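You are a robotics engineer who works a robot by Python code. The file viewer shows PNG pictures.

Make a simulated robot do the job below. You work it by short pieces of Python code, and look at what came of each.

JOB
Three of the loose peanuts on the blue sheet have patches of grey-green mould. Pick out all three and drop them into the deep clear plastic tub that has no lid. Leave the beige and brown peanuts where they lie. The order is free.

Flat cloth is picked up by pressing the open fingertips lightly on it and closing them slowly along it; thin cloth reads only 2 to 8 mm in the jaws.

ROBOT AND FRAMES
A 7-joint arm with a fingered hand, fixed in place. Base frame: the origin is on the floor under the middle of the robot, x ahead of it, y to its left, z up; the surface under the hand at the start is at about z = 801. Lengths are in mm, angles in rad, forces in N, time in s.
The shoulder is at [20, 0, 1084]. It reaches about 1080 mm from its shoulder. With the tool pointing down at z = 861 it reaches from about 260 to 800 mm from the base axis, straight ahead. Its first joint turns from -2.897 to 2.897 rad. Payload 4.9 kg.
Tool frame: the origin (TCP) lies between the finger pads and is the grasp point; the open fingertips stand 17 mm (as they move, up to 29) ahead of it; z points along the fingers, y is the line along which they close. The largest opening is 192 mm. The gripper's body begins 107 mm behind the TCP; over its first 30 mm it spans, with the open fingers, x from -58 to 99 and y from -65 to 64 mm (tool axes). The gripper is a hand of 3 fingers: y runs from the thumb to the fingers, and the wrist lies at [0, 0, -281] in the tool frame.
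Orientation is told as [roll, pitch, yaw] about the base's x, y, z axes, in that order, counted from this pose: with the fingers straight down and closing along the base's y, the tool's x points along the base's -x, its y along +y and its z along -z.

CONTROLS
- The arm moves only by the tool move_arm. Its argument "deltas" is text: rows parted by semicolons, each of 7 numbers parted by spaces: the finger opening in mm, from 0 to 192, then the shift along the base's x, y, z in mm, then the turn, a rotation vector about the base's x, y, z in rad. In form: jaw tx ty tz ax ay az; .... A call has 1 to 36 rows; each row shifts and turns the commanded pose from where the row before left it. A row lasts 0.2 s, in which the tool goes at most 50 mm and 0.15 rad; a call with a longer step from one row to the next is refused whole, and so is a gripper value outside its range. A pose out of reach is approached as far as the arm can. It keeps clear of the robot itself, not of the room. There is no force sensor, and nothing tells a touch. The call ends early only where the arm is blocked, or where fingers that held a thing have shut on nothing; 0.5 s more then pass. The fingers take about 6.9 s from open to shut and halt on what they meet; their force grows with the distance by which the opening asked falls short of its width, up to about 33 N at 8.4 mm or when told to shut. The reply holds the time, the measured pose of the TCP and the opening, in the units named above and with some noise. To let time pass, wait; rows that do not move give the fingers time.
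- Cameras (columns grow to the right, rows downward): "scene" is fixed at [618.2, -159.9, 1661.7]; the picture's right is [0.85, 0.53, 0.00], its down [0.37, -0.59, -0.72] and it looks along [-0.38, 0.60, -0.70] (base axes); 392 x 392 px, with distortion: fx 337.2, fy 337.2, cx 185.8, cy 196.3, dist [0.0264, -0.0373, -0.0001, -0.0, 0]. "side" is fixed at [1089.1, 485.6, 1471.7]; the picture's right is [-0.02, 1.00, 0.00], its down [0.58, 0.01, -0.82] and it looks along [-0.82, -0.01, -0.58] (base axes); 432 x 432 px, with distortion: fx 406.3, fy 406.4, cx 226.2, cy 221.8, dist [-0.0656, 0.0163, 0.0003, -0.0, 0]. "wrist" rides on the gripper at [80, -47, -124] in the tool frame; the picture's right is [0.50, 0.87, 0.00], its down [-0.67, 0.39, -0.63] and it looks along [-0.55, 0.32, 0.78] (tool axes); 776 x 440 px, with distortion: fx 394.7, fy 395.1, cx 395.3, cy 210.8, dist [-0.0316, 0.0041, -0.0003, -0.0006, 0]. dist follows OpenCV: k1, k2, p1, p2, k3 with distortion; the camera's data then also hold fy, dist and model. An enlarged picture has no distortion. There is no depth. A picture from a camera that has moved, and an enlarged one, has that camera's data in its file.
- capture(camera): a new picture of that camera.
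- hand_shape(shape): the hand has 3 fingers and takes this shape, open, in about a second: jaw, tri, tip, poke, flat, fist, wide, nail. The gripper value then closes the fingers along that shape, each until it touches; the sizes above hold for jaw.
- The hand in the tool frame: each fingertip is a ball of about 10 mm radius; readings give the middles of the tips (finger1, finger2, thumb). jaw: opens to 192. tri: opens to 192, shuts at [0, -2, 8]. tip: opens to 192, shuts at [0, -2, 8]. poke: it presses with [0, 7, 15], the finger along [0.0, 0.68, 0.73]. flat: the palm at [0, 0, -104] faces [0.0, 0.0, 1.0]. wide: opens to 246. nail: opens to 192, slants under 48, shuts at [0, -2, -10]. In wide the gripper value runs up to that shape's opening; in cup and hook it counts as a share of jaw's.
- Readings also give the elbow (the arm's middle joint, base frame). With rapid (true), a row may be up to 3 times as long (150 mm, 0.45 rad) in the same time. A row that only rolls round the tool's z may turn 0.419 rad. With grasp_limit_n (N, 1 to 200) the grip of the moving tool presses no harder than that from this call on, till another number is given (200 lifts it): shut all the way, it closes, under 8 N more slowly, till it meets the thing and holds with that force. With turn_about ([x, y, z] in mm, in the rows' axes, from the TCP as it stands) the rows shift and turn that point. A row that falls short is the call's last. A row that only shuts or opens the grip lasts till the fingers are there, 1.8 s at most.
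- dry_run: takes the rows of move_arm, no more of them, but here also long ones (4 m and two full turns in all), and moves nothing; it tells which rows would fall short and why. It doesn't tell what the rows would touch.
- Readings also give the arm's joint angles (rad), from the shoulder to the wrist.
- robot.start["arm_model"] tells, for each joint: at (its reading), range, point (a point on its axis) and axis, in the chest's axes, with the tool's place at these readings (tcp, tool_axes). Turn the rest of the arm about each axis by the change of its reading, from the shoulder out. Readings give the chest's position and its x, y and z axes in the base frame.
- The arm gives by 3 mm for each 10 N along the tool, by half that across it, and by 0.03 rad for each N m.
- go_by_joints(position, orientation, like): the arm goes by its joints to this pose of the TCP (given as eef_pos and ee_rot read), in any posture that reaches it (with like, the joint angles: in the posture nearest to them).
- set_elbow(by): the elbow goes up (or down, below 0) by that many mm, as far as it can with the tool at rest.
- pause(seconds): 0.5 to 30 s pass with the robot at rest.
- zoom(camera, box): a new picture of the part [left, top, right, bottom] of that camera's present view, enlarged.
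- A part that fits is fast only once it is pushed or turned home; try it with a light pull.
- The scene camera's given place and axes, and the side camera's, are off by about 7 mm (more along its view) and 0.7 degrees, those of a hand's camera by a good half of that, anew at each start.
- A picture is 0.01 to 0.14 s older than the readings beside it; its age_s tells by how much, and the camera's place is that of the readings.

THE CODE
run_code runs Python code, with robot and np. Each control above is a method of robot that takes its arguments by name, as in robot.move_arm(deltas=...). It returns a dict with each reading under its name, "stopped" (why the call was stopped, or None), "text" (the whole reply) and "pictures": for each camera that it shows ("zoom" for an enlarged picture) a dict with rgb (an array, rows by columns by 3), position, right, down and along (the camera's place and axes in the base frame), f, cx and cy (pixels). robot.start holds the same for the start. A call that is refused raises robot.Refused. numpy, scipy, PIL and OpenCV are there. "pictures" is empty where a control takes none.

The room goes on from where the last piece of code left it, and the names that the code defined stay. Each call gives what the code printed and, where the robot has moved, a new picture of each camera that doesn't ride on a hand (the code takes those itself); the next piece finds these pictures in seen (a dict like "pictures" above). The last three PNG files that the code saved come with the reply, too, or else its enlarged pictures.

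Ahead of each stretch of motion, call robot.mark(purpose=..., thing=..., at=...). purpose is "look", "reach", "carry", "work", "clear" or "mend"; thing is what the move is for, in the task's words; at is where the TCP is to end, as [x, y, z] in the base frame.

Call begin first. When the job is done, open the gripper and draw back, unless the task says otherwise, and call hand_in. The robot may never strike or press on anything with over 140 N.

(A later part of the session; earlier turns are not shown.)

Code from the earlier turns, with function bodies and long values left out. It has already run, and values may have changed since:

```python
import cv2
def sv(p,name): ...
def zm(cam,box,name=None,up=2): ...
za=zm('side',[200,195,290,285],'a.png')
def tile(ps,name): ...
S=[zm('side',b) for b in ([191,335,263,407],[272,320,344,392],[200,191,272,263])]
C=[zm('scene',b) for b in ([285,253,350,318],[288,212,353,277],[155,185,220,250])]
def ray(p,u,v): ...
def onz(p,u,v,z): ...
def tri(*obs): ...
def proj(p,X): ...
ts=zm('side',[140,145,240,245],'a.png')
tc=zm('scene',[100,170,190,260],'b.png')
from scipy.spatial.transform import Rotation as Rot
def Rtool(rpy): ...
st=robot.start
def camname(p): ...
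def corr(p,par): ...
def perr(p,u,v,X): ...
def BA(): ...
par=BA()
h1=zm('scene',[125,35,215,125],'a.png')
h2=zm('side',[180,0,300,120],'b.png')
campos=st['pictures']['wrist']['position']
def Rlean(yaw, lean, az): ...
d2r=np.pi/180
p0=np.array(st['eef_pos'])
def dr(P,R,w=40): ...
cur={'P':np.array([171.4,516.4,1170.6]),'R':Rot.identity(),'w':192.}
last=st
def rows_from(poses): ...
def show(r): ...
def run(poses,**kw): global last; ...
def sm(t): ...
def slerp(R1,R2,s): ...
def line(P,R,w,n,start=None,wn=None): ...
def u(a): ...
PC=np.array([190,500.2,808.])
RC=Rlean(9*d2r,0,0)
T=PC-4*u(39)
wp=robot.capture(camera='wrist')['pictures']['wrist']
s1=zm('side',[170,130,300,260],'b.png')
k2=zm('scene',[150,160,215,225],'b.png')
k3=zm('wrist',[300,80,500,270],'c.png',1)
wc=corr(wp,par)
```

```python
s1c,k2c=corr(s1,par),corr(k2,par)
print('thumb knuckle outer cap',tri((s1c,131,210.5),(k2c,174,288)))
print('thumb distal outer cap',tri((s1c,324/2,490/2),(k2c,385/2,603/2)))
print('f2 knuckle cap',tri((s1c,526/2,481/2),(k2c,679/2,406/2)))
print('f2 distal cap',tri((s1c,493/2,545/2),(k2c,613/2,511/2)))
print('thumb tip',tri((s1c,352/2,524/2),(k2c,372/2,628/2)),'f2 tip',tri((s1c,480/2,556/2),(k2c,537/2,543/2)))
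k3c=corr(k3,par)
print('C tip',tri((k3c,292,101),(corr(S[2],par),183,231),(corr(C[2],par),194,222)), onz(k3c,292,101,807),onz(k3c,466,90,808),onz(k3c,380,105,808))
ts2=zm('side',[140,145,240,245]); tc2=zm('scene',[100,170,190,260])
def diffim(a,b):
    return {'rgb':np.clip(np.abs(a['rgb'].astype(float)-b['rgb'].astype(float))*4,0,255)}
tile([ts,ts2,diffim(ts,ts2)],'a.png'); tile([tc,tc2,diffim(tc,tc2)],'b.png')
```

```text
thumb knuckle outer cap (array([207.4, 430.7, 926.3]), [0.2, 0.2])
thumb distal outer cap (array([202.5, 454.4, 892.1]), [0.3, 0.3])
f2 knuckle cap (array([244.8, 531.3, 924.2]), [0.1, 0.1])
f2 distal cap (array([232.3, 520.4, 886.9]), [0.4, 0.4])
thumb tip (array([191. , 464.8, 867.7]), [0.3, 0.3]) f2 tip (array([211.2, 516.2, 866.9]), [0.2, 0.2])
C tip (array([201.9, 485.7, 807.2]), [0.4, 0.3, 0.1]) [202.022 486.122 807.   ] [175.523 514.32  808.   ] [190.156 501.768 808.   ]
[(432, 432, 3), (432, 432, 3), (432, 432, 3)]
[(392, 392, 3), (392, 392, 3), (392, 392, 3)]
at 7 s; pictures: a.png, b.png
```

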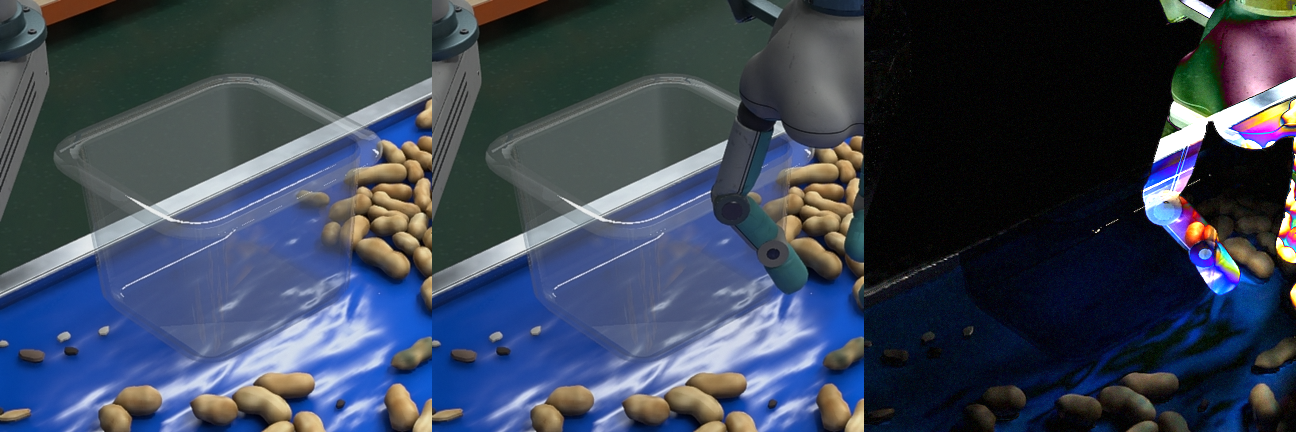

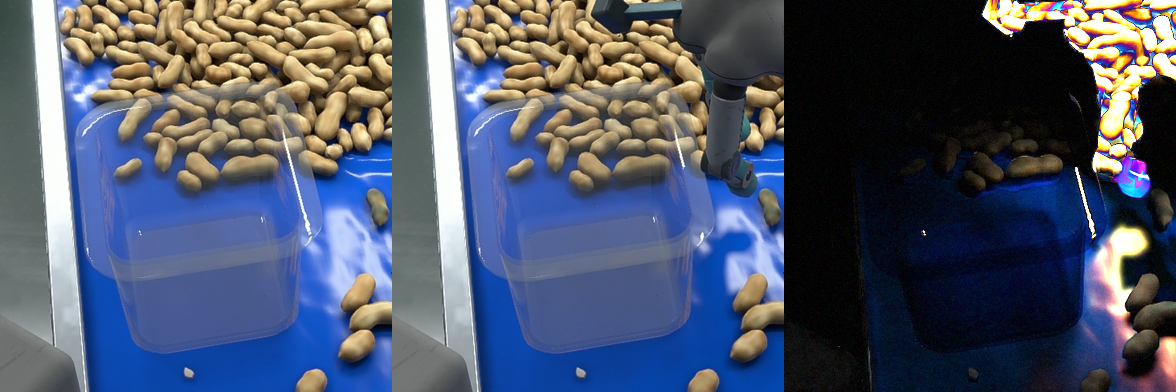

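```python
PC=np.array([189.5,501,808.]); RC=Rlean(13*d2r,1.5*d2r,223*d2r)
GC=PC-3.5*u(43)
R1=cur['R']
zs=[874,870,862,852,842,833,826,821.5,819.8]; offs=[4,9,10,8.5,5.5,3,1,0,0]
poses=[(44,np.r_[(GC+o*u(45))[:2],z],slerp(R1,RC,min(1,(i+1)/2))) for i,(z,o) in enumerate(zip(zs,offs))]
robot.mark(purpose='reach',thing='mouldy peanut beside the tub',at=poses[-1][1].tolist())
r=run(poses)
wp=robot.capture(camera='wrist')['pictures']['wrist']; sv(wp,'a.png')
s1=zm('side',[180,160,290,270],'b.png')
```

```text
{'stopped': None, 'time_s': 8.8, 'eef_pos': [185.8, 497.0, 820.1], 'ee_rot': [-0.013, 0.022, 0.224], 'width': 44.4, 'fingertips': [[26.5, 15.6, 6.9], [-27.4, 15.4, 7.0], [0.0, -31.2, 7.8]], 'joint angles': [-1.37, 0.269, 0.454, 1.618, 0.023, 0.82, -0.44]}
tips [[156.4, 506.2, 813.6], [209.0, 518.0, 812.3], [192.6, 466.4, 812.7]]
at 9 s; pictures: scene, side, a.png, b.png
```

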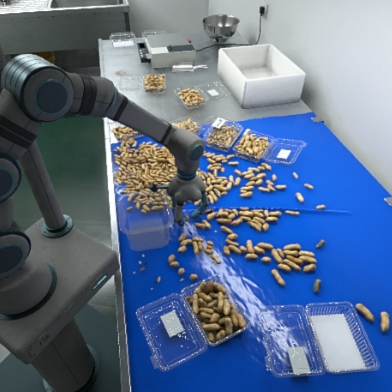

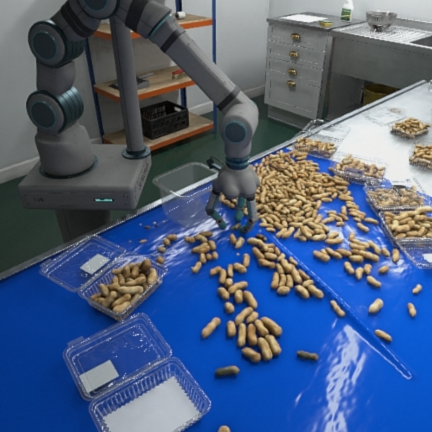

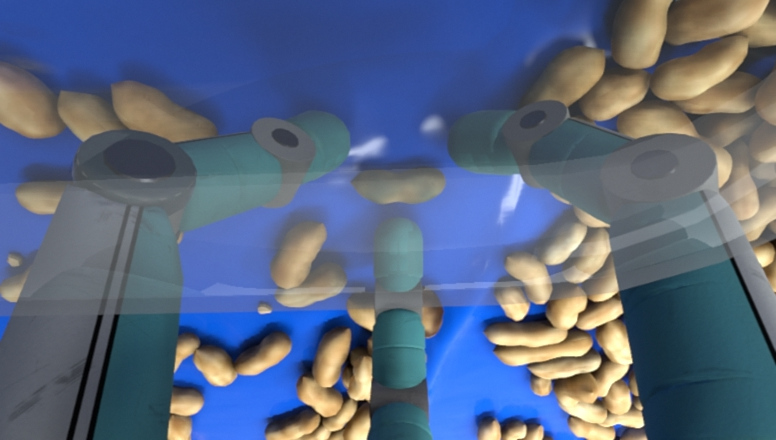

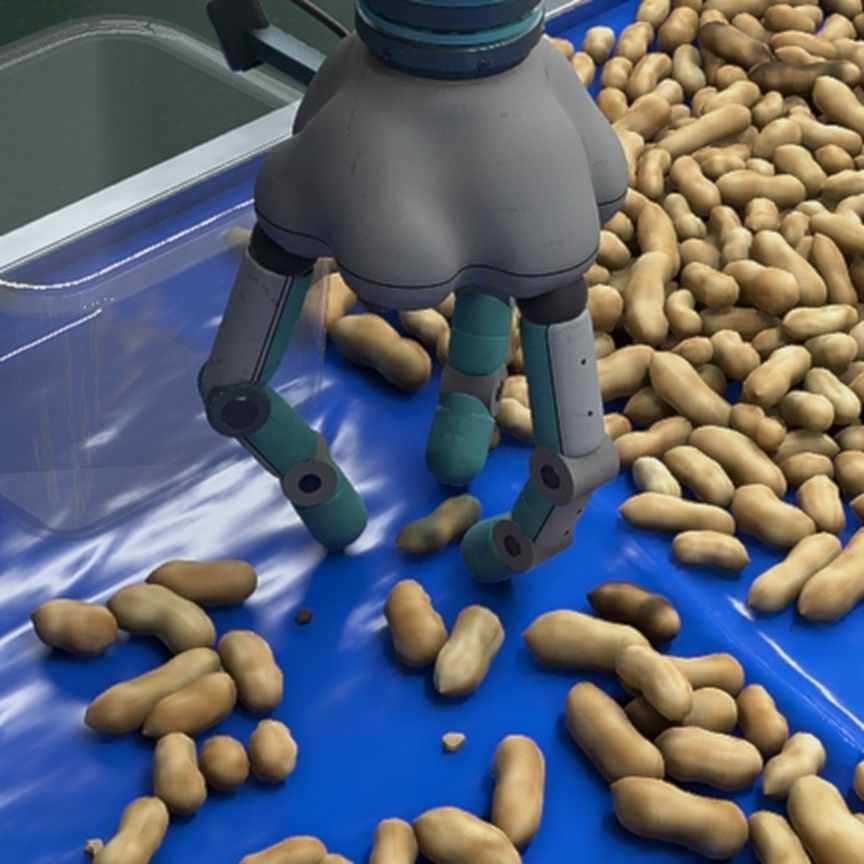

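```python
r=run([(0,cur['P'],cur['R'])],grasp_limit_n=5)
print(r['text'])
k3=zm('wrist',[270,110,530,260],'a.png',1)
s1=zm('side',[200,191,272,263],'b.png')
```

```text
{'stopped': None, 'time_s': 10.7, 'eef_pos': [185.8, 498.9, 821.9], 'ee_rot': [-0.011, 0.022, 0.226], 'width': 15.5, 'fingertips': [[12.7, 5.7, 6.1], [-15.8, 8.9, 7.1], [0.7, -13.8, 6.0]], 'joint angles': [-1.37, 0.269, 0.452, 1.618, 0.023, 0.822, -0.44]}
tips [[172.0, 501.5, 816.0], [199.1, 511.0, 814.4], [188.1, 485.2, 816.1]]
time_s: 10.7
eef_pos: [185.8, 498.9, 821.9]
ee_rot: [-0.011, 0.022, 0.226]
width: 15.5
shape: jaw
fingertips: [[12.7, 5.7, 6.1], [-15.8, 8.9, 7.1], [0.7, -13.8, 6.0]]
joint angles: [-1.37, 0.269, 0.452, 1.618, 0.023, 0.822, -0.44]
elbow: [61.7, 191.5, 1366.1]
joints allow a turn about the tool's z of: [3.316, -2.443]
chest position: [-0.5, -0.2, 1083.4]
chest axes: [[1.0, 0.0004, 0.0], [-0.0004, 1.0, -0.0001], [0.0, 0.0001, 1.0]]
at 11 s; pictures: scene, side, a.png, b.png
```

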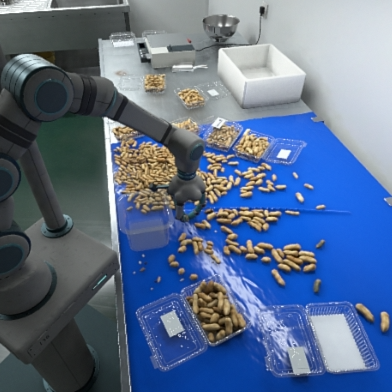

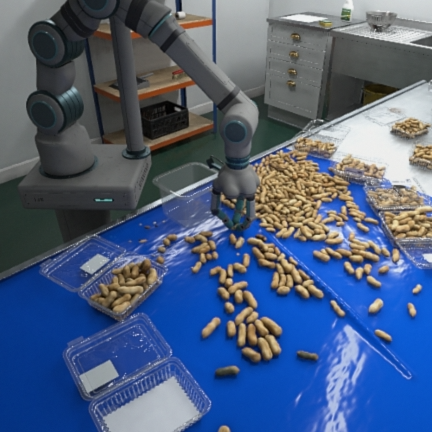

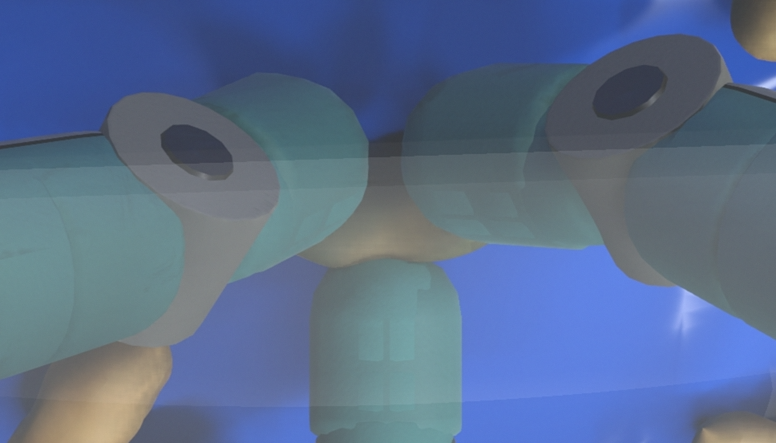

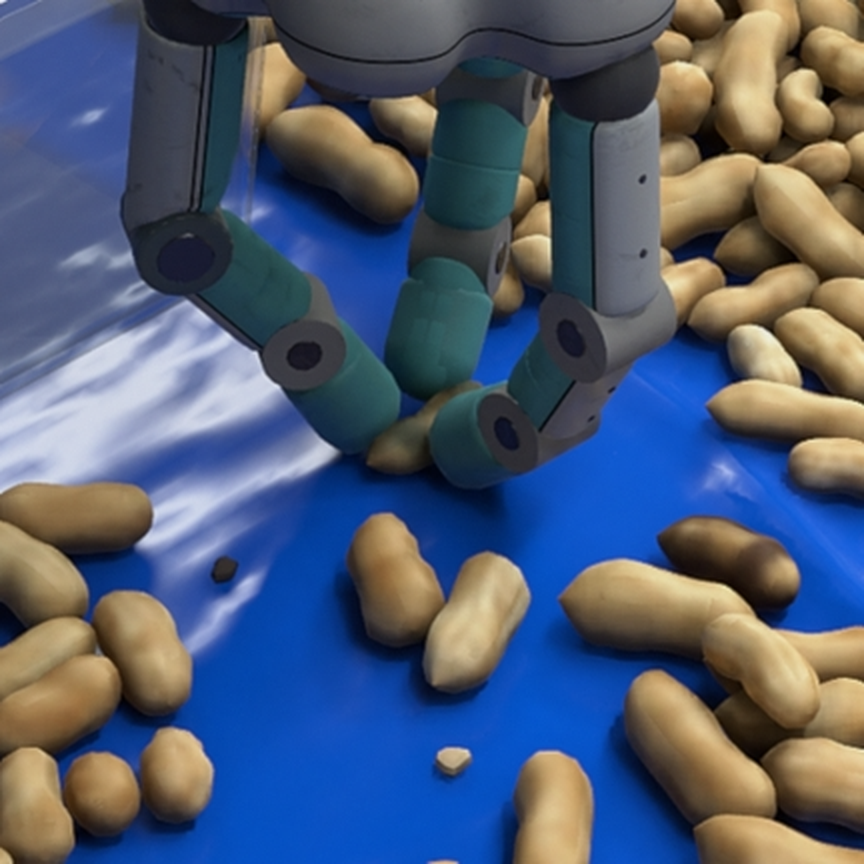

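```python
TUB=np.array([119.,375,0])
robot.mark(purpose='carry',thing='mouldy peanut beside the tub',at=[119.,375.,935.])
P=cur['P']
poses=[(0,P+np.array([0,0,dz])+o*u(45),cur['R']) for dz,o in ((3,0),(9,1),(17,3),(25,5))]
r=run(poses)
k3=zm('wrist',[270,110,530,260],'a.png',1)
s1=zm('side',[200,181,272,253],'b.png')
```

```text
{'stopped': 'stopped in row 4: the held thing left the tool; the commanded pose is now the measured one', 'time_s': 12.1, 'eef_pos': [190.9, 501.7, 845.2], 'ee_rot': [-0.011, 0.022, 0.226], 'width': 0.8, 'fingertips': [[10.3, 5.5, 8.5], [-11.0, 6.4, 8.3], [0.0, -8.4, 7.9]], 'joint angles': [-1.363, 0.25, 0.431, 1.609, 0.021, 0.871, -0.445]}
tips [[179.5, 504.6, 836.9], [200.0, 510.3, 836.6], [192.6, 493.4, 837.4]]
at 12 s; pictures: scene, side, a.png, b.png
```

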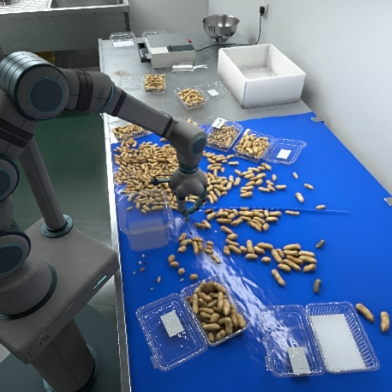

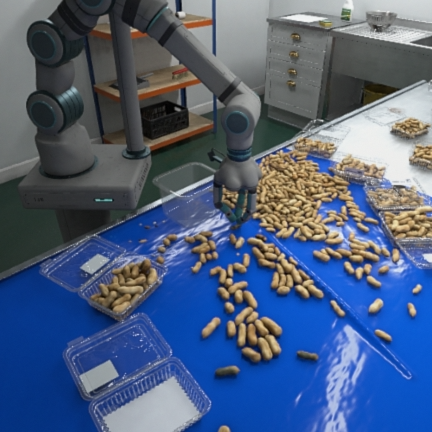

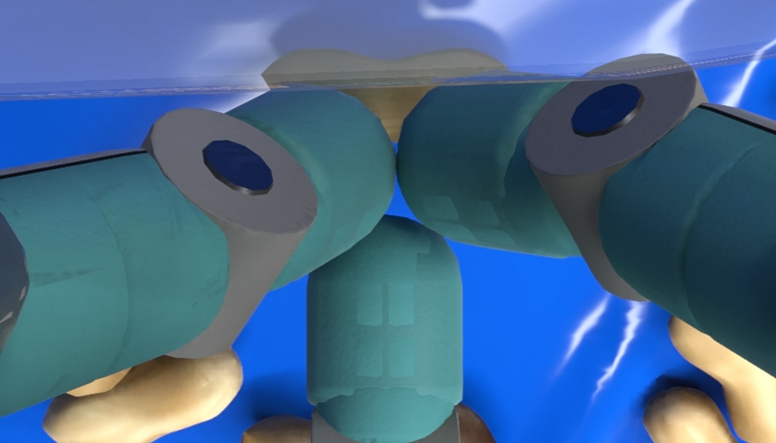

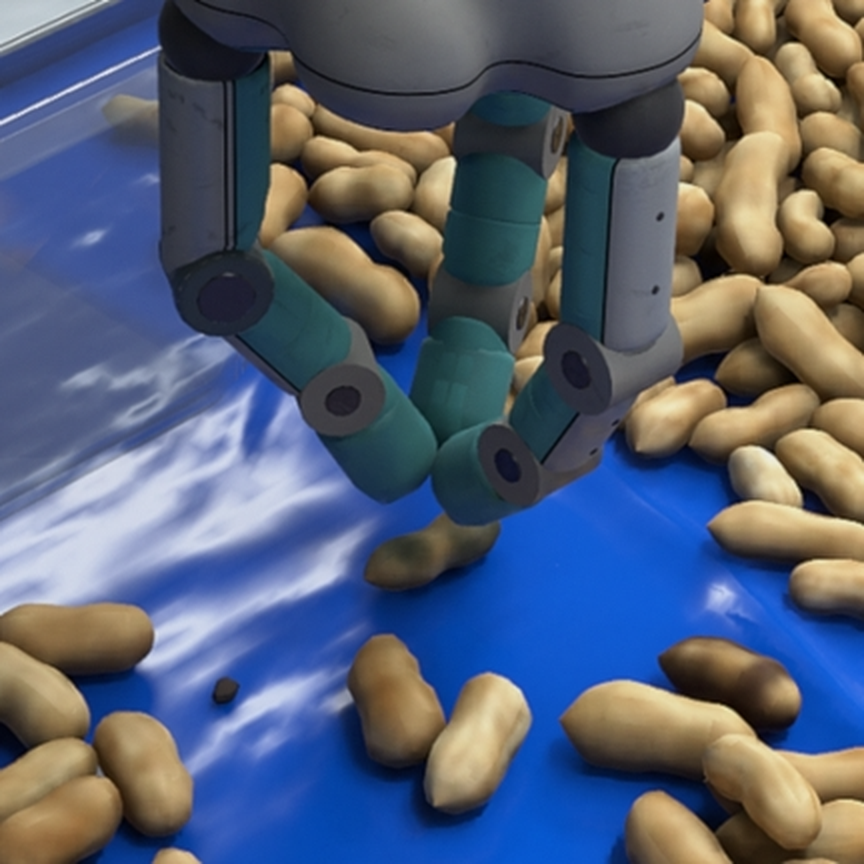

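```python
k2=zm('scene',[155,180,220,245],'a.png')
for i in range(4):
    q=robot.capture(camera='wrist'); print(q['pictures']['wrist']['position'],q.get('eef_pos'))
k3c=corr(k3,par); s1c=corr(s1,par)
print('tip',tri((k3c,262,76),(s1c,363/2,578/2)))
for z in (807,808): print(onz(s1c,363/2,578/2,z),onz(s1c,431/2,551/2,z),onz(s1c,494/2,518/2,z),onz(k3c,262,76,z),onz(k3c,320,50,z+3),onz(k3c,460,50,z+3))
```

```text
[123.6 441.2 970.6] None
[123.6 441.2 970.6] None
[123.6 441.2 970.6] None
[123.6 441.2 970.6] None
tip (array([198.4, 485.8, 806.2]), [1.2, 1.2])
[200.025 484.626 807.   ] [189.47 500.21 807.  ] [176.408 514.919 807.   ] [197.963 486.754 807.   ] [187.689 489.494 810.   ] [173.866 504.48  810.   ]
[201.364 484.625 808.   ] [190.824 500.186 808.   ] [177.782 514.872 808.   ] [197.521 486.484 808.   ] [187.304 489.201 811.   ] [173.571 504.09  811.   ]
at 12 s; pictures: a.png
```

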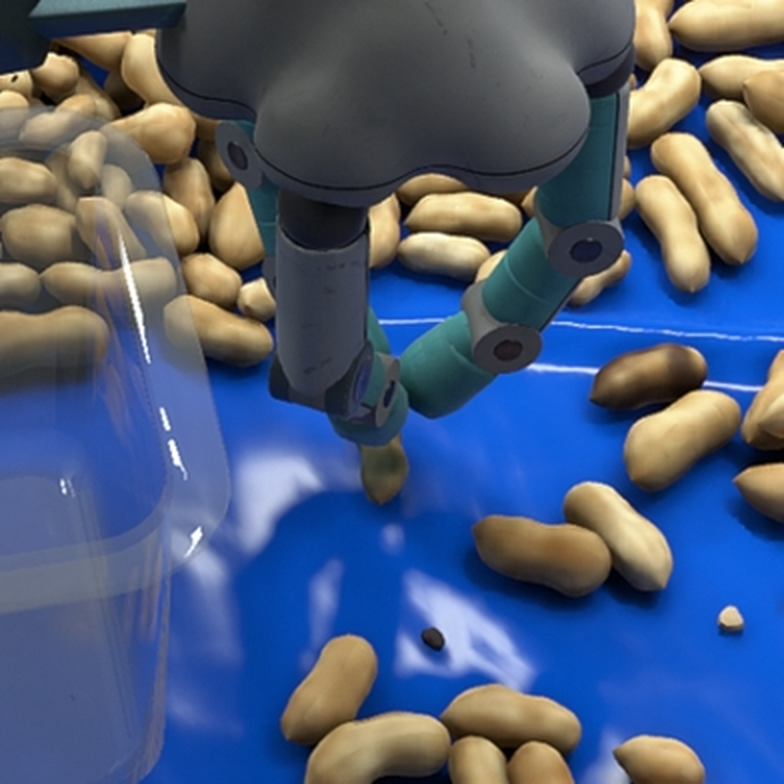

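```python
def sync(r):
    cur['P']=np.array(r['eef_pos'],float); cur['R']=Rot.from_euler('xyz',r['ee_rot'])
sync(last)
RC=Rlean(12*d2r,0.7*d2r,222*d2r)
G=np.array([186.3,498.2,815.8])
robot.mark(purpose='mend',thing='mouldy peanut beside the tub',at=G.tolist())
p1=[(38,cur['P'],cur['R'])]
r=run(p1+line(G,RC,38,6,start=p1[-1]))
wp=robot.capture(camera='wrist')['pictures']['wrist']; sv(wp,'a.png')
s1=zm('side',[200,191,272,263],'b.png')
```

```text
{'stopped': None, 'time_s': 14.3, 'eef_pos': [186.5, 499.5, 818.8], 'ee_rot': [-0.011, 0.013, 0.208], 'width': 38.2, 'fingertips': [[24.8, 14.8, 8.2], [-25.2, 13.6, 7.5], [-0.3, -29.2, 7.6]], 'joint angles': [-1.375, 0.269, 0.457, 1.618, 0.009, 0.813, -0.408]}
tips [[159.1, 508.7, 810.8], [208.3, 517.9, 810.8], [192.7, 470.9, 811.5]]
at 14 s; pictures: scene, side, a.png, b.png
```

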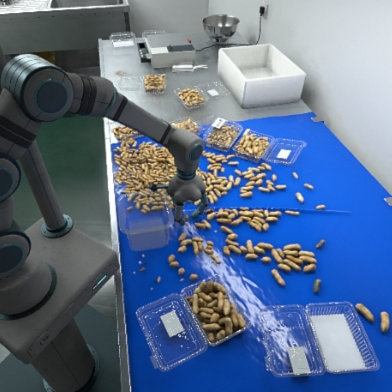

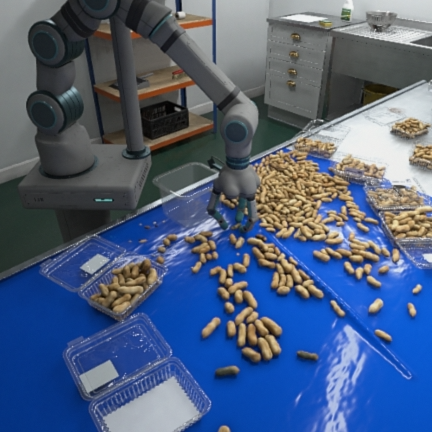

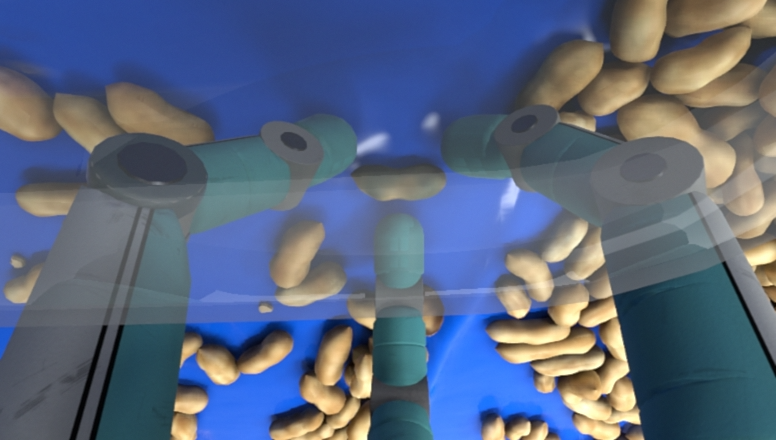

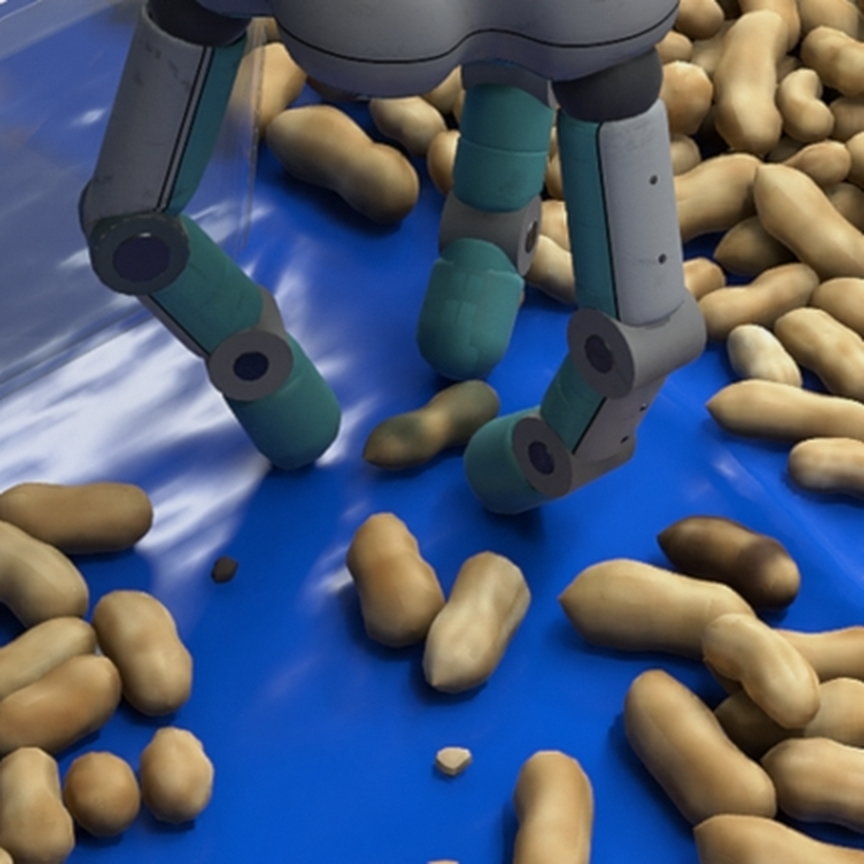

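```python
am=st['arm_model']
def fk(q):
    T=np.eye(4)
    for a,a0,p,ax in zip(q,am['at'],am['point'],am['axis']):
        M=np.eye(4); Rm=Rot.from_rotvec(np.array(ax)/np.linalg.norm(ax)*(a-a0)).as_matrix(); M[:3,:3]=Rm; M[:3,3]=np.array(p)-Rm@p; T=T@M
    return (T@np.r_[am['tcp'],1])[:3]+np.array([0,0,1083.6])
for q,c in (([-1.377, 0.182, 0.414, 1.651, 0.005, 0.895, -0.351],875),([-1.37, 0.269, 0.454, 1.618, 0.023, 0.82, -0.44],819.8),([-1.37, 0.269, 0.452, 1.618, 0.023, 0.822, -0.44],819.8),([-1.363, 0.25, 0.431, 1.609, 0.021, 0.871, -0.445],845.2),(last['joint angles'],815.8)): print(c,fk(q))
```

```text
875 [186.005 497.333 875.109]
819.8 [186.066 497.68  820.65 ]
819.8 [186.119 497.988 821.607]
845.2 [190.822 501.517 844.915]
815.8 [186.675 499.204 819.848]
at 14 s; pictures: none, as the robot has not moved
```

```python
r=run([(17,cur['P'],cur['R'])],grasp_limit_n=5); print(fk(r['joint angles']))
k3=zm('wrist',[270,110,530,260],'a.png',1)
s1=zm('side',[200,191,272,263],'b.png')
```

```text
{'stopped': None, 'time_s': 15.5, 'eef_pos': [186.1, 499.5, 818.5], 'ee_rot': [-0.008, 0.007, 0.205], 'width': 26.4, 'fingertips': [[15.0, 7.0, 4.3], [-15.8, 9.1, 6.1], [-0.2, -18.8, 5.4]], 'joint angles': [-1.379, 0.264, 0.461, 1.627, 0.003, 0.803, -0.401]}
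tips [[170.0, 503.3, 814.2], [199.7, 511.6, 812.2], [190.1, 481.1, 813.2]]
[185.453 497.396 817.892]
at 16 s; pictures: scene, side, a.png, b.png
```

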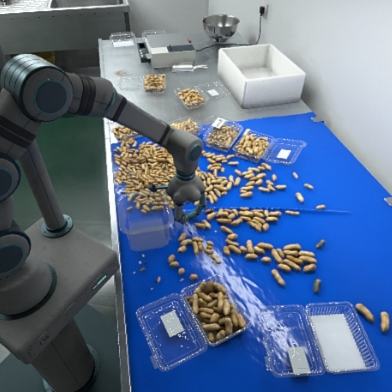

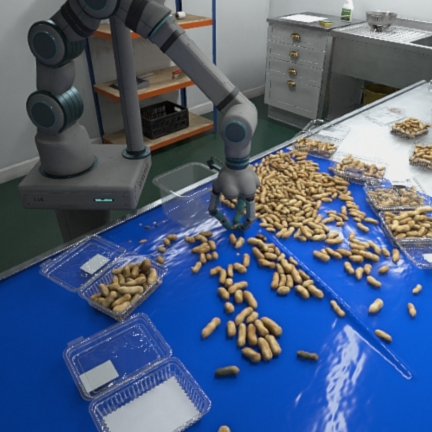

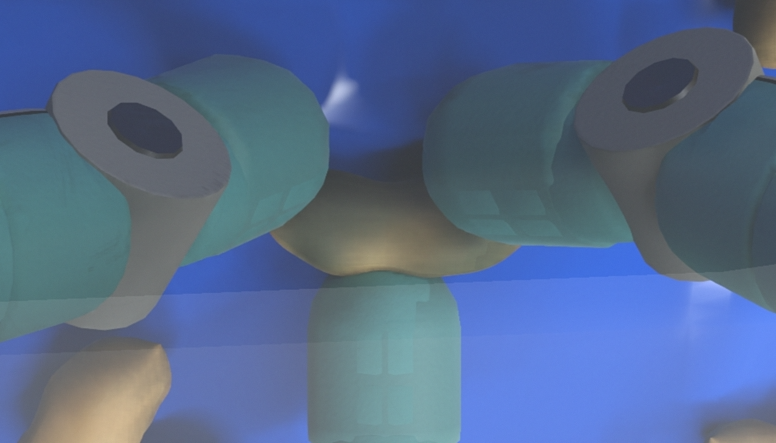

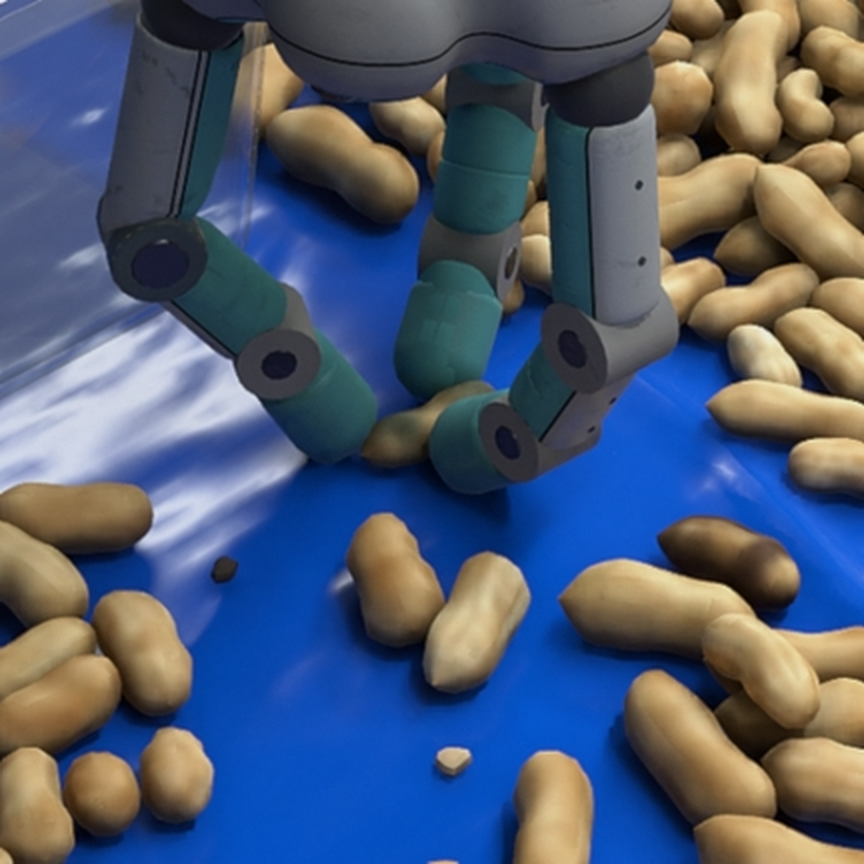

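```python
robot.mark(purpose='carry',thing='mouldy peanut beside the tub',at=[119.,375.,935.])
P=cur['P']
poses=[(17,P+np.array([0,0,dz])+o*u(45),cur['R']) for dz,o in ((4,0),(11,1),(19,2),(27,4))]
r=run(poses)
k3=zm('wrist',[270,110,530,260],'a.png',1)
s1=zm('side',[200,181,272,253],'b.png')
```

```text
{'stopped': 'stopped in row 4: the held thing left the tool; the commanded pose is now the measured one', 'time_s': 17.0, 'eef_pos': [188.6, 500.2, 842.1], 'ee_rot': [-0.004, 0.01, 0.206], 'width': 16.2, 'fingertips': [[15.6, 8.9, 8.0], [-16.0, 8.2, 7.1], [0.3, -18.0, 8.2]], 'joint angles': [-1.372, 0.237, 0.442, 1.625, 0.009, 0.846, -0.41]}
tips [[171.4, 505.7, 834.2], [202.5, 511.5, 834.8], [191.9, 482.5, 834.0]]
at 17 s; pictures: scene, side, a.png, b.png
```

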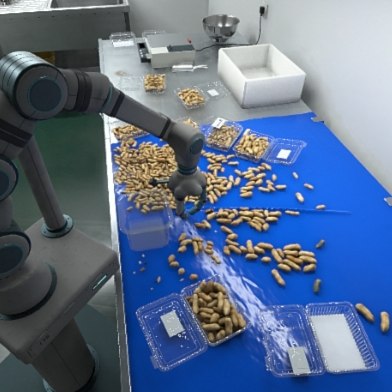

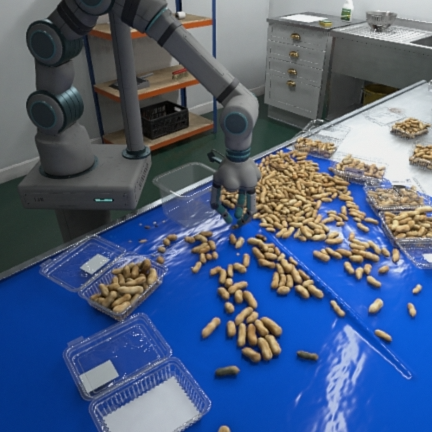

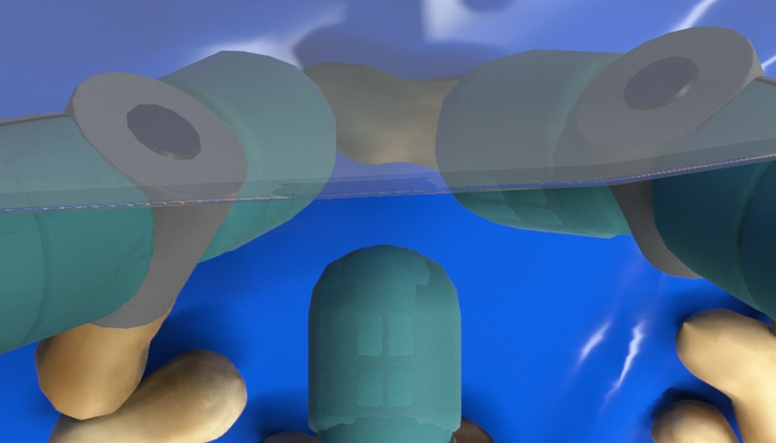

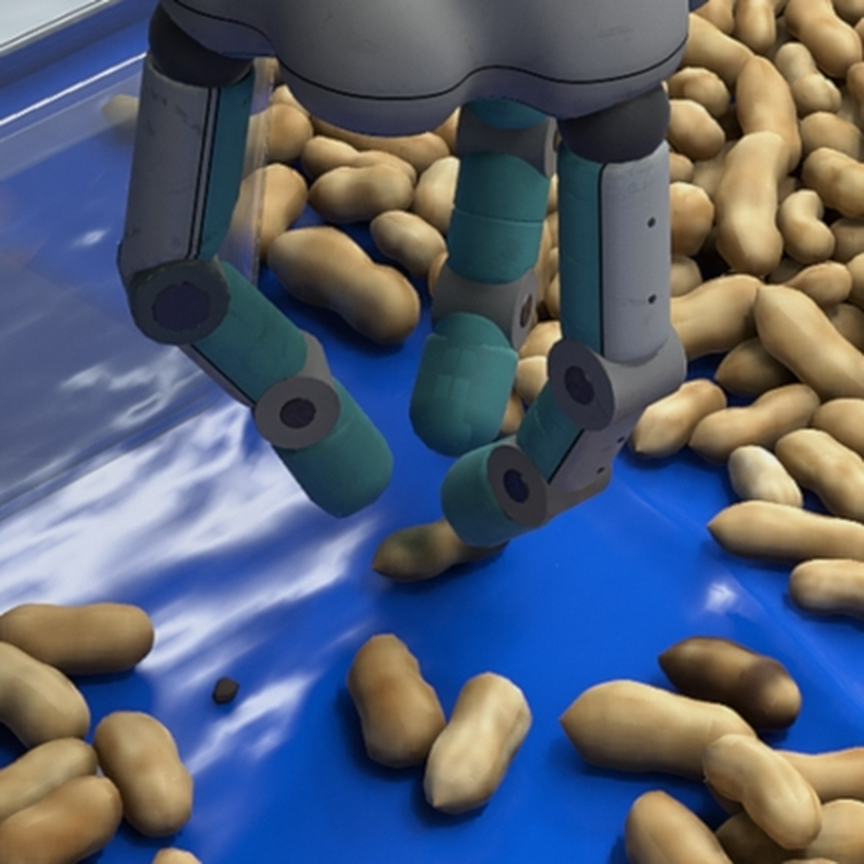

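```python
sync(last); cur['w']=17
T=np.array([201,513,962.])
robot.mark(purpose='mend',thing='mouldy peanut beside the tub',at=T.tolist())
r=run(line(T,Rlean(12*d2r,0,0),17,6))
r=robot.hand_shape(shape='nail'); show(r); last=r; cur['w']=r['width']
print(r['text'])
wp=robot.capture(camera='wrist')['pictures']['wrist']; sv(wp,'a.png')
S2=zm('side',[200,191,272,263]); C2=zm('scene',[155,185,220,250]); tile([S2,C2],'b.png')
```

```text
{'stopped': None, 'time_s': 18.5, 'eef_pos': [200.6, 513.6, 960.7], 'ee_rot': [0.001, -0.001, 0.205], 'width': 16.1, 'fingertips': [[15.6, 8.9, 8.0], [-16.0, 8.2, 7.1], [0.3, -18.0, 8.2]], 'joint angles': [-1.356, 0.155, 0.335, 1.564, 0.0, 1.086, -0.421]}
tips [[183.5, 519.1, 952.7], [214.6, 524.9, 953.6], [204.0, 495.9, 952.5]]
{'stopped': None, 'time_s': 19.4, 'eef_pos': [200.7, 513.6, 960.7], 'ee_rot': [0.001, -0.001, 0.205], 'width': 181.4, 'fingertips': [[84.1, 48.9, 11.3], [-84.4, 48.8, 10.7], [0.1, -104.3, 9.8]], 'joint angles': [-1.356, 0.155, 0.335, 1.562, 0.0, 1.086, -0.421]}
tips [[108.4, 544.4, 949.4], [273.4, 578.6, 950.1], [221.8, 411.5, 950.8]]
time_s: 19.4
eef_pos: [200.7, 513.6, 960.7]
ee_rot: [0.001, -0.001, 0.205]
width: 181.4
shape: nail
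fingertips: [[84.1, 48.9, 11.3], [-84.4, 48.8, 10.7], [0.1, -104.3, 9.8]]
joint angles: [-1.356, 0.155, 0.335, 1.562, 0.0, 1.086, -0.421]
elbow: [52.1, 145.8, 1404.2]
chest position: [-0.5, -0.2, 1083.4]
chest axes: [[1.0, 0.0004, 0.0], [-0.0004, 1.0, -0.0001], [0.0, 0.0001, 1.0]]
[(432, 432, 3), (432, 392, 3)]
at 20 s; pictures: scene, side, a.png, b.png
```

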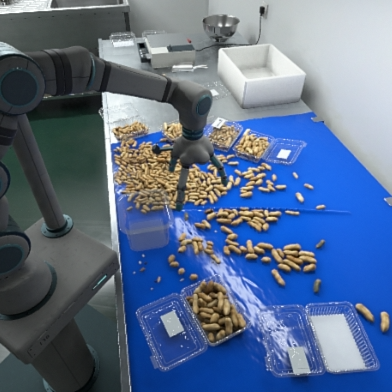

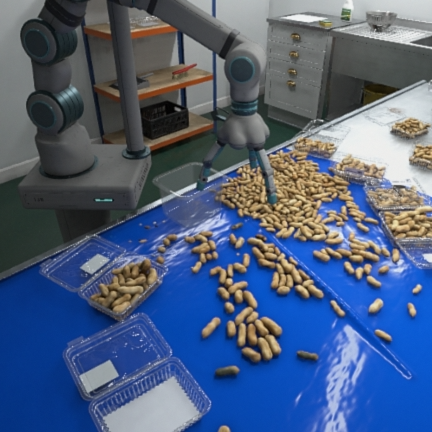

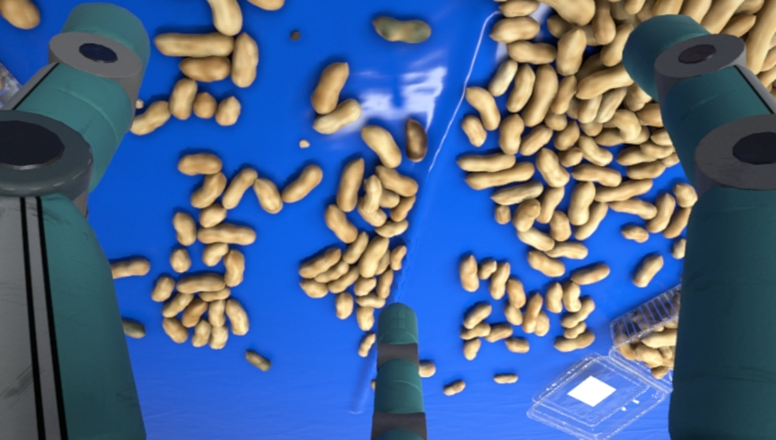

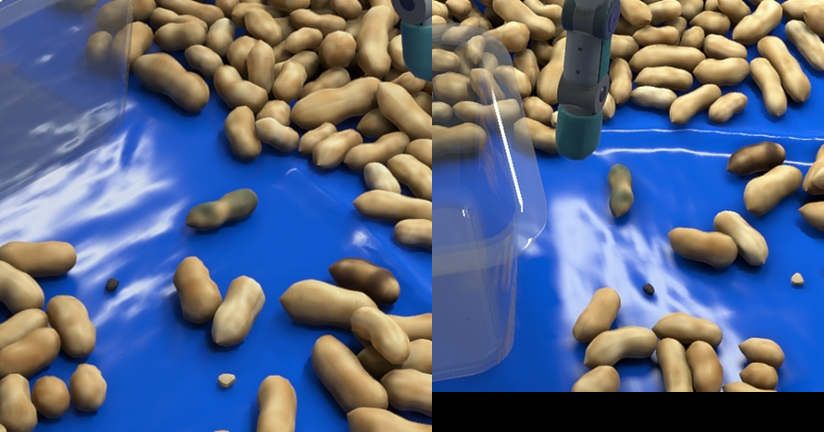

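```python
def blob(p,X,z,rad=32,name=None):
    # centre and axis of the non-blue blob nearest X
    q=corr(p,par); im=p['rgb'].astype(int)
    m=((im[...,2]-im[...,0])<25).astype(np.uint8)
    m=cv2.morphologyEx(m,cv2.MORPH_OPEN,np.ones((3,3),np.uint8))
    n,lab,stt,cen=cv2.connectedComponentsWithStats(m)
    uv=proj(q,X); k=1+int(np.argmin([np.linalg.norm(c-uv)+(1e4 if s[4]<150 else 0) for c,s in zip(cen[1:],stt[1:])]))
    vs,us=np.nonzero(lab==k); idx=np.random.default_rng(0).choice(len(us),min(len(us),3000),replace=False)
    P=np.array([onz(q,float(us[i]),float(vs[i]),z)[:2] for i in idx]); c=P.mean(0)
    ev,evec=np.linalg.eigh(np.cov((P-c).T)); a=evec[:,1]; a=a if a[1]>0 else -a; b=np.array([-a[1],a[0]])
    return c.round(1),round(float(np.degrees(np.arctan2(a[1],a[0]))),1),round(float(np.ptp((P-c)@a)),1),round(float(np.ptp((P-c)@b)),1)
wz=zm('wrist',[337,0,467,74])
for p in (wz,S2,C2): print(blob(p,PC,807.5))
c,ang,_,_=blob(wz,PC,807.5); PC=np.r_[c,807.5]; print(PC,ang)
assert np.linalg.norm(c-[190,501])<8
RC=Rlean((ang-120+3)*d2r,4.5*d2r,225*d2r)
T=PC+12*u(45); T[2]=895
robot.mark(purpose='mend',thing='mouldy peanut beside the tub',at=[float(PC[0]),float(PC[1]),804.])
n=29; P0,R1=cur['P'],cur['R']
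poses=[(181+(34-181)*min(1,i/27),P0+(T-P0)*sm((i-12)/(n-12)),slerp(R1,RC,sm(i/n))) for i in range(1,n+1)]
r=run(poses,grasp_limit_n=200)
wp=robot.capture(camera='wrist')['pictures']['wrist']; sv(wp,'a.png')
s1=zm('side',[200,150,272,222],'b.png'); k2=zm('scene',[158,150,223,215],'c.png')
```

```text
(array([185.2, 503.6]), 123.6, 37.9, 14.8)
(array([185.8, 503.4]), 128.9, 39.5, 19.1)
(array([185.8, 504. ]), 123.8, 39.5, 13.0)
[185.2 503.6 807.5] 123.6
{'stopped': None, 'time_s': 26.5, 'eef_pos': [193.1, 510.7, 893.9], 'ee_rot': [-0.046, 0.06, 0.115], 'width': 33.1, 'fingertips': [[22.9, 13.1, -9.9], [-22.9, 12.8, -10.2], [-0.1, -26.4, -9.9]], 'joint angles': [-1.349, 0.262, 0.375, 1.529, 0.049, 1.044, -0.363]}
tips [[169.4, 521.6, 904.5], [214.9, 526.6, 902.1], [196.8, 485.0, 905.0]]
at 26 s; pictures: scene, side, a.png, b.png, c.png
```

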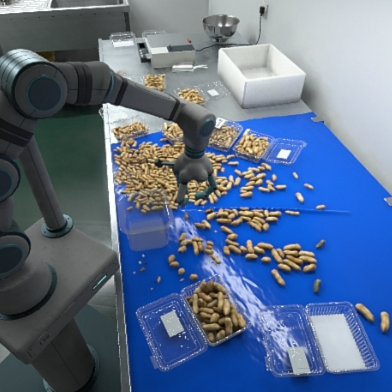

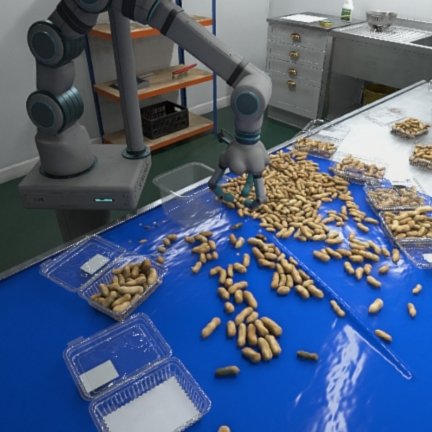

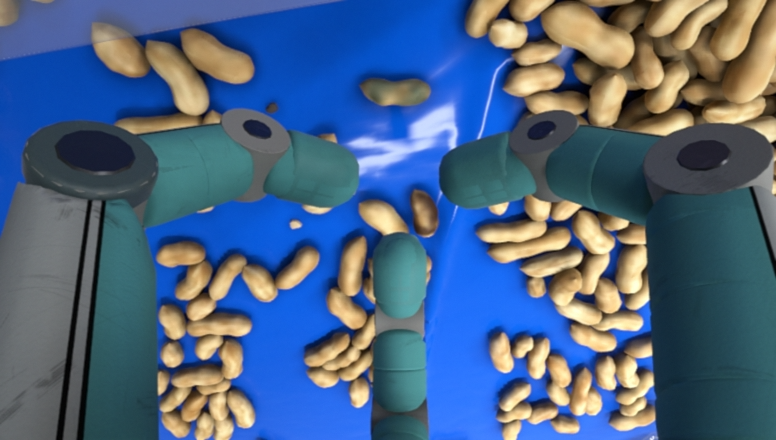

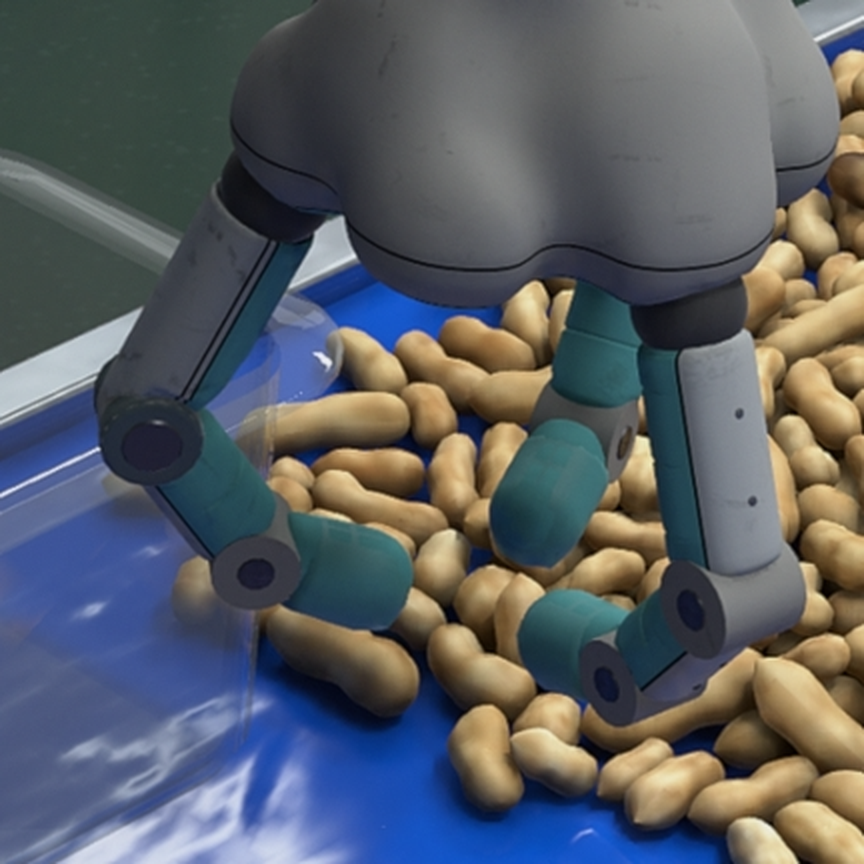

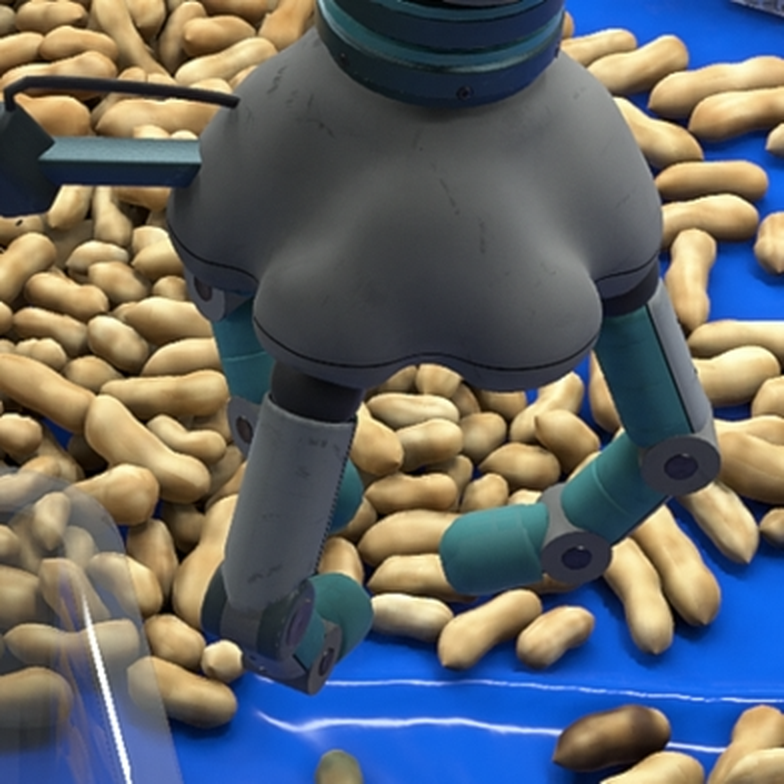

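```python
s1c,k2c=corr(s1,par),corr(k2,par)
def totool(X): return Rtool(last['ee_rot']).T@(np.array(X)-last['eef_pos'])
for nme,a,b in (('th knuckle',(152,445),(294,622)),('th distal',(255,573),(325,660)),('f2 knuckle',(692,608),(680,466)),('f2 distal',(607,683),(576,558)),('th tip',(368,580),(340,606)),('f2 tip',(565,636),(476,551))):
    X,e=tri((s1c,a[0]/2,a[1]/2),(k2c,b[0]/2,b[1]/2)); print(nme,X,e,totool(X).round(1))
def ortho(p,c,half,z,s=4):
    q=corr(p,par); n=int(2*half*s)
    xs=c[0]-half+np.arange(n)/s; ys=c[1]+half-np.arange(n)/s
    X,Y=np.meshgrid(xs,ys); D=np.stack([X,Y,np.full_like(X,z)],-1)-q['position']
    x=D@q['right']/(D@q['along']); y=D@q['down']/(D@q['along'])
    if 'dist' in q:
        r2=x*x+y*y; k=1+q['dist'][0]*r2+q['dist'][1]*r2*r2; x*=k;y*=k
    im=cv2.remap(np.ascontiguousarray(q['rgb']).astype(np.uint8),(q['cx']+q['f']*x).astype(np.float32),(q['cy']+q['f']*y).astype(np.float32),cv2.INTER_LINEAR)
    return im,lambda P:(int(round((P[0]-c[0]+half)*s)),int(round((c[1]+half-P[1])*s)))
def foot(im,px,G,yaw,r0=16,r1=62,col=(255,0,0)):
    for a in (30,150,270):
        d=u(a+yaw); e=u(a+yaw+90)
        cv2.polylines(im,[np.array([px(G+d*r+e*l) for r,l in ((r0,-11),(r1,-11),(r1,11),(r0,11))])],True,col,2)
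zt=zm('side',[180,175,290,285])
ims=[]
for p in (za,wp):
    im,px=ortho(p,PC,90,810); foot(im,px,PC-3*u(35),6.6); ims.append({'rgb':im})
tile(ims,'a.png')
```

```text
th knuckle [214.4 439.8 948.9] [0.1, 0.1] [ -9.7 -75.4 -52.3]
th distal [209.6 461.  914.6] [0.0, 0.0] [ -9.4 -52.2 -18.9]
f2 knuckle [262.3 550.5 940.2] [0.1, 0.1] [-70.4  29.2 -52. ]
f2 distal [241.1 535.3 907.8] [0.1, 0.1] [-49.6  18.1 -17.8]
th tip [198.2 485.6 906.6] [0.8, 0.8] [ -1.4 -26.1 -11.6]
f2 tip [214.6 527.6 902.5] [0.1, 0.1] [-22.7  13.8 -10.6]
[(720, 720, 3), (720, 720, 3)]
at 26 s; pictures: a.png
```

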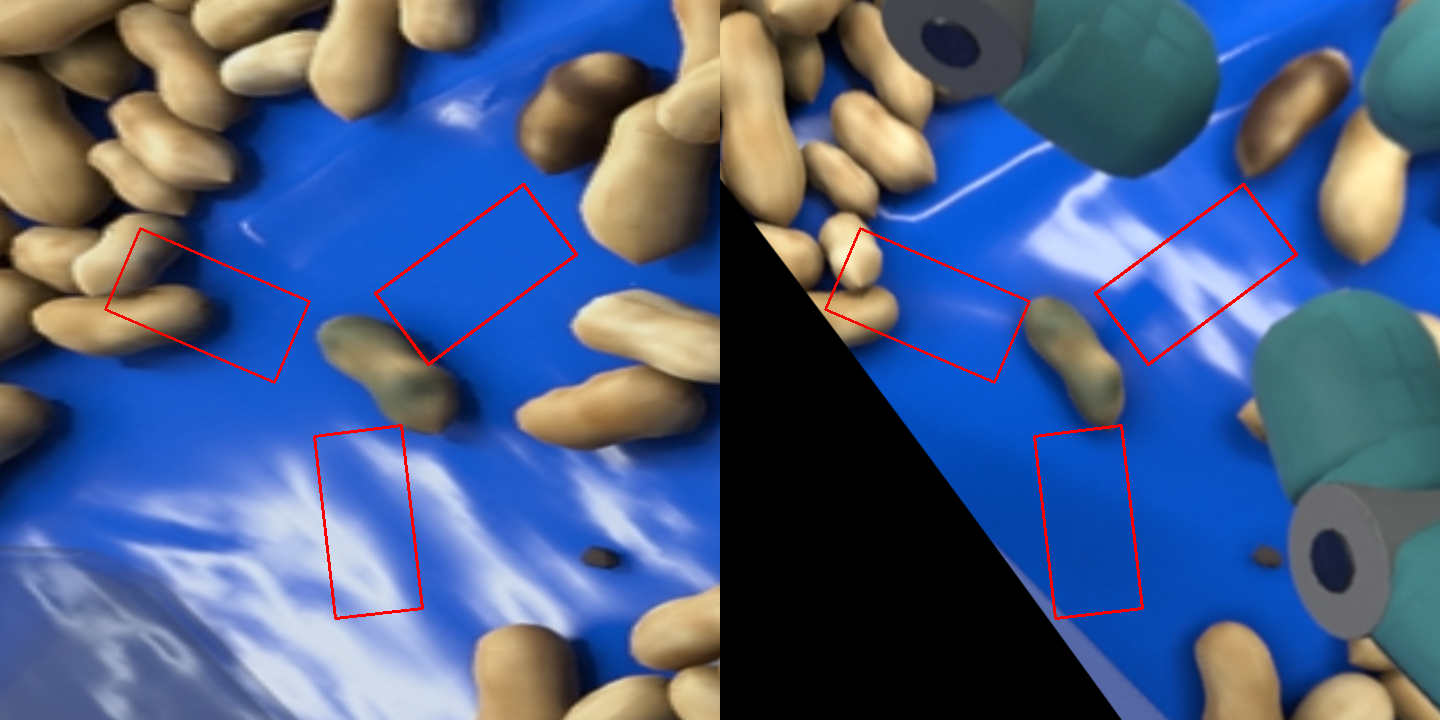

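```python
G=np.array([181.8,501.2,807.8]); P0=cur['P']
zs=[890,878,863,849,837,826,817,810.5,807.8]; fr=[0,0,0,0.1,0.5,0.88,1,1,1]
poses=[(34,np.r_[(P0+(G-P0)*f)[:2],z],cur['R']) for z,f in zip(zs,fr)]
robot.mark(purpose='mend',thing='mouldy peanut beside the tub',at=G.tolist())
r=run(poses); print(fk(r['joint angles']))
wp=robot.capture(camera='wrist')['pictures']['wrist']; sv(wp,'a.png')
s1=zm('side',[200,191,272,263],'b.png'); k2=zm('scene',[150,175,215,240],'c.png')
```

```text
{'stopped': None, 'time_s': 28.8, 'eef_pos': [179.6, 501.7, 808.3], 'ee_rot': [-0.046, 0.06, 0.115], 'width': 33.5, 'fingertips': [[23.0, 13.9, -11.1], [-22.7, 14.0, -10.1], [-0.1, -26.4, -9.9]], 'joint angles': [-1.368, 0.328, 0.454, 1.557, 0.056, 0.867, -0.358]}
tips [[155.8, 513.4, 820.1], [201.0, 518.7, 816.4], [183.3, 476.0, 819.4]]
[180.45  501.692 808.286]
at 29 s; pictures: scene, side, a.png, b.png, c.png
```

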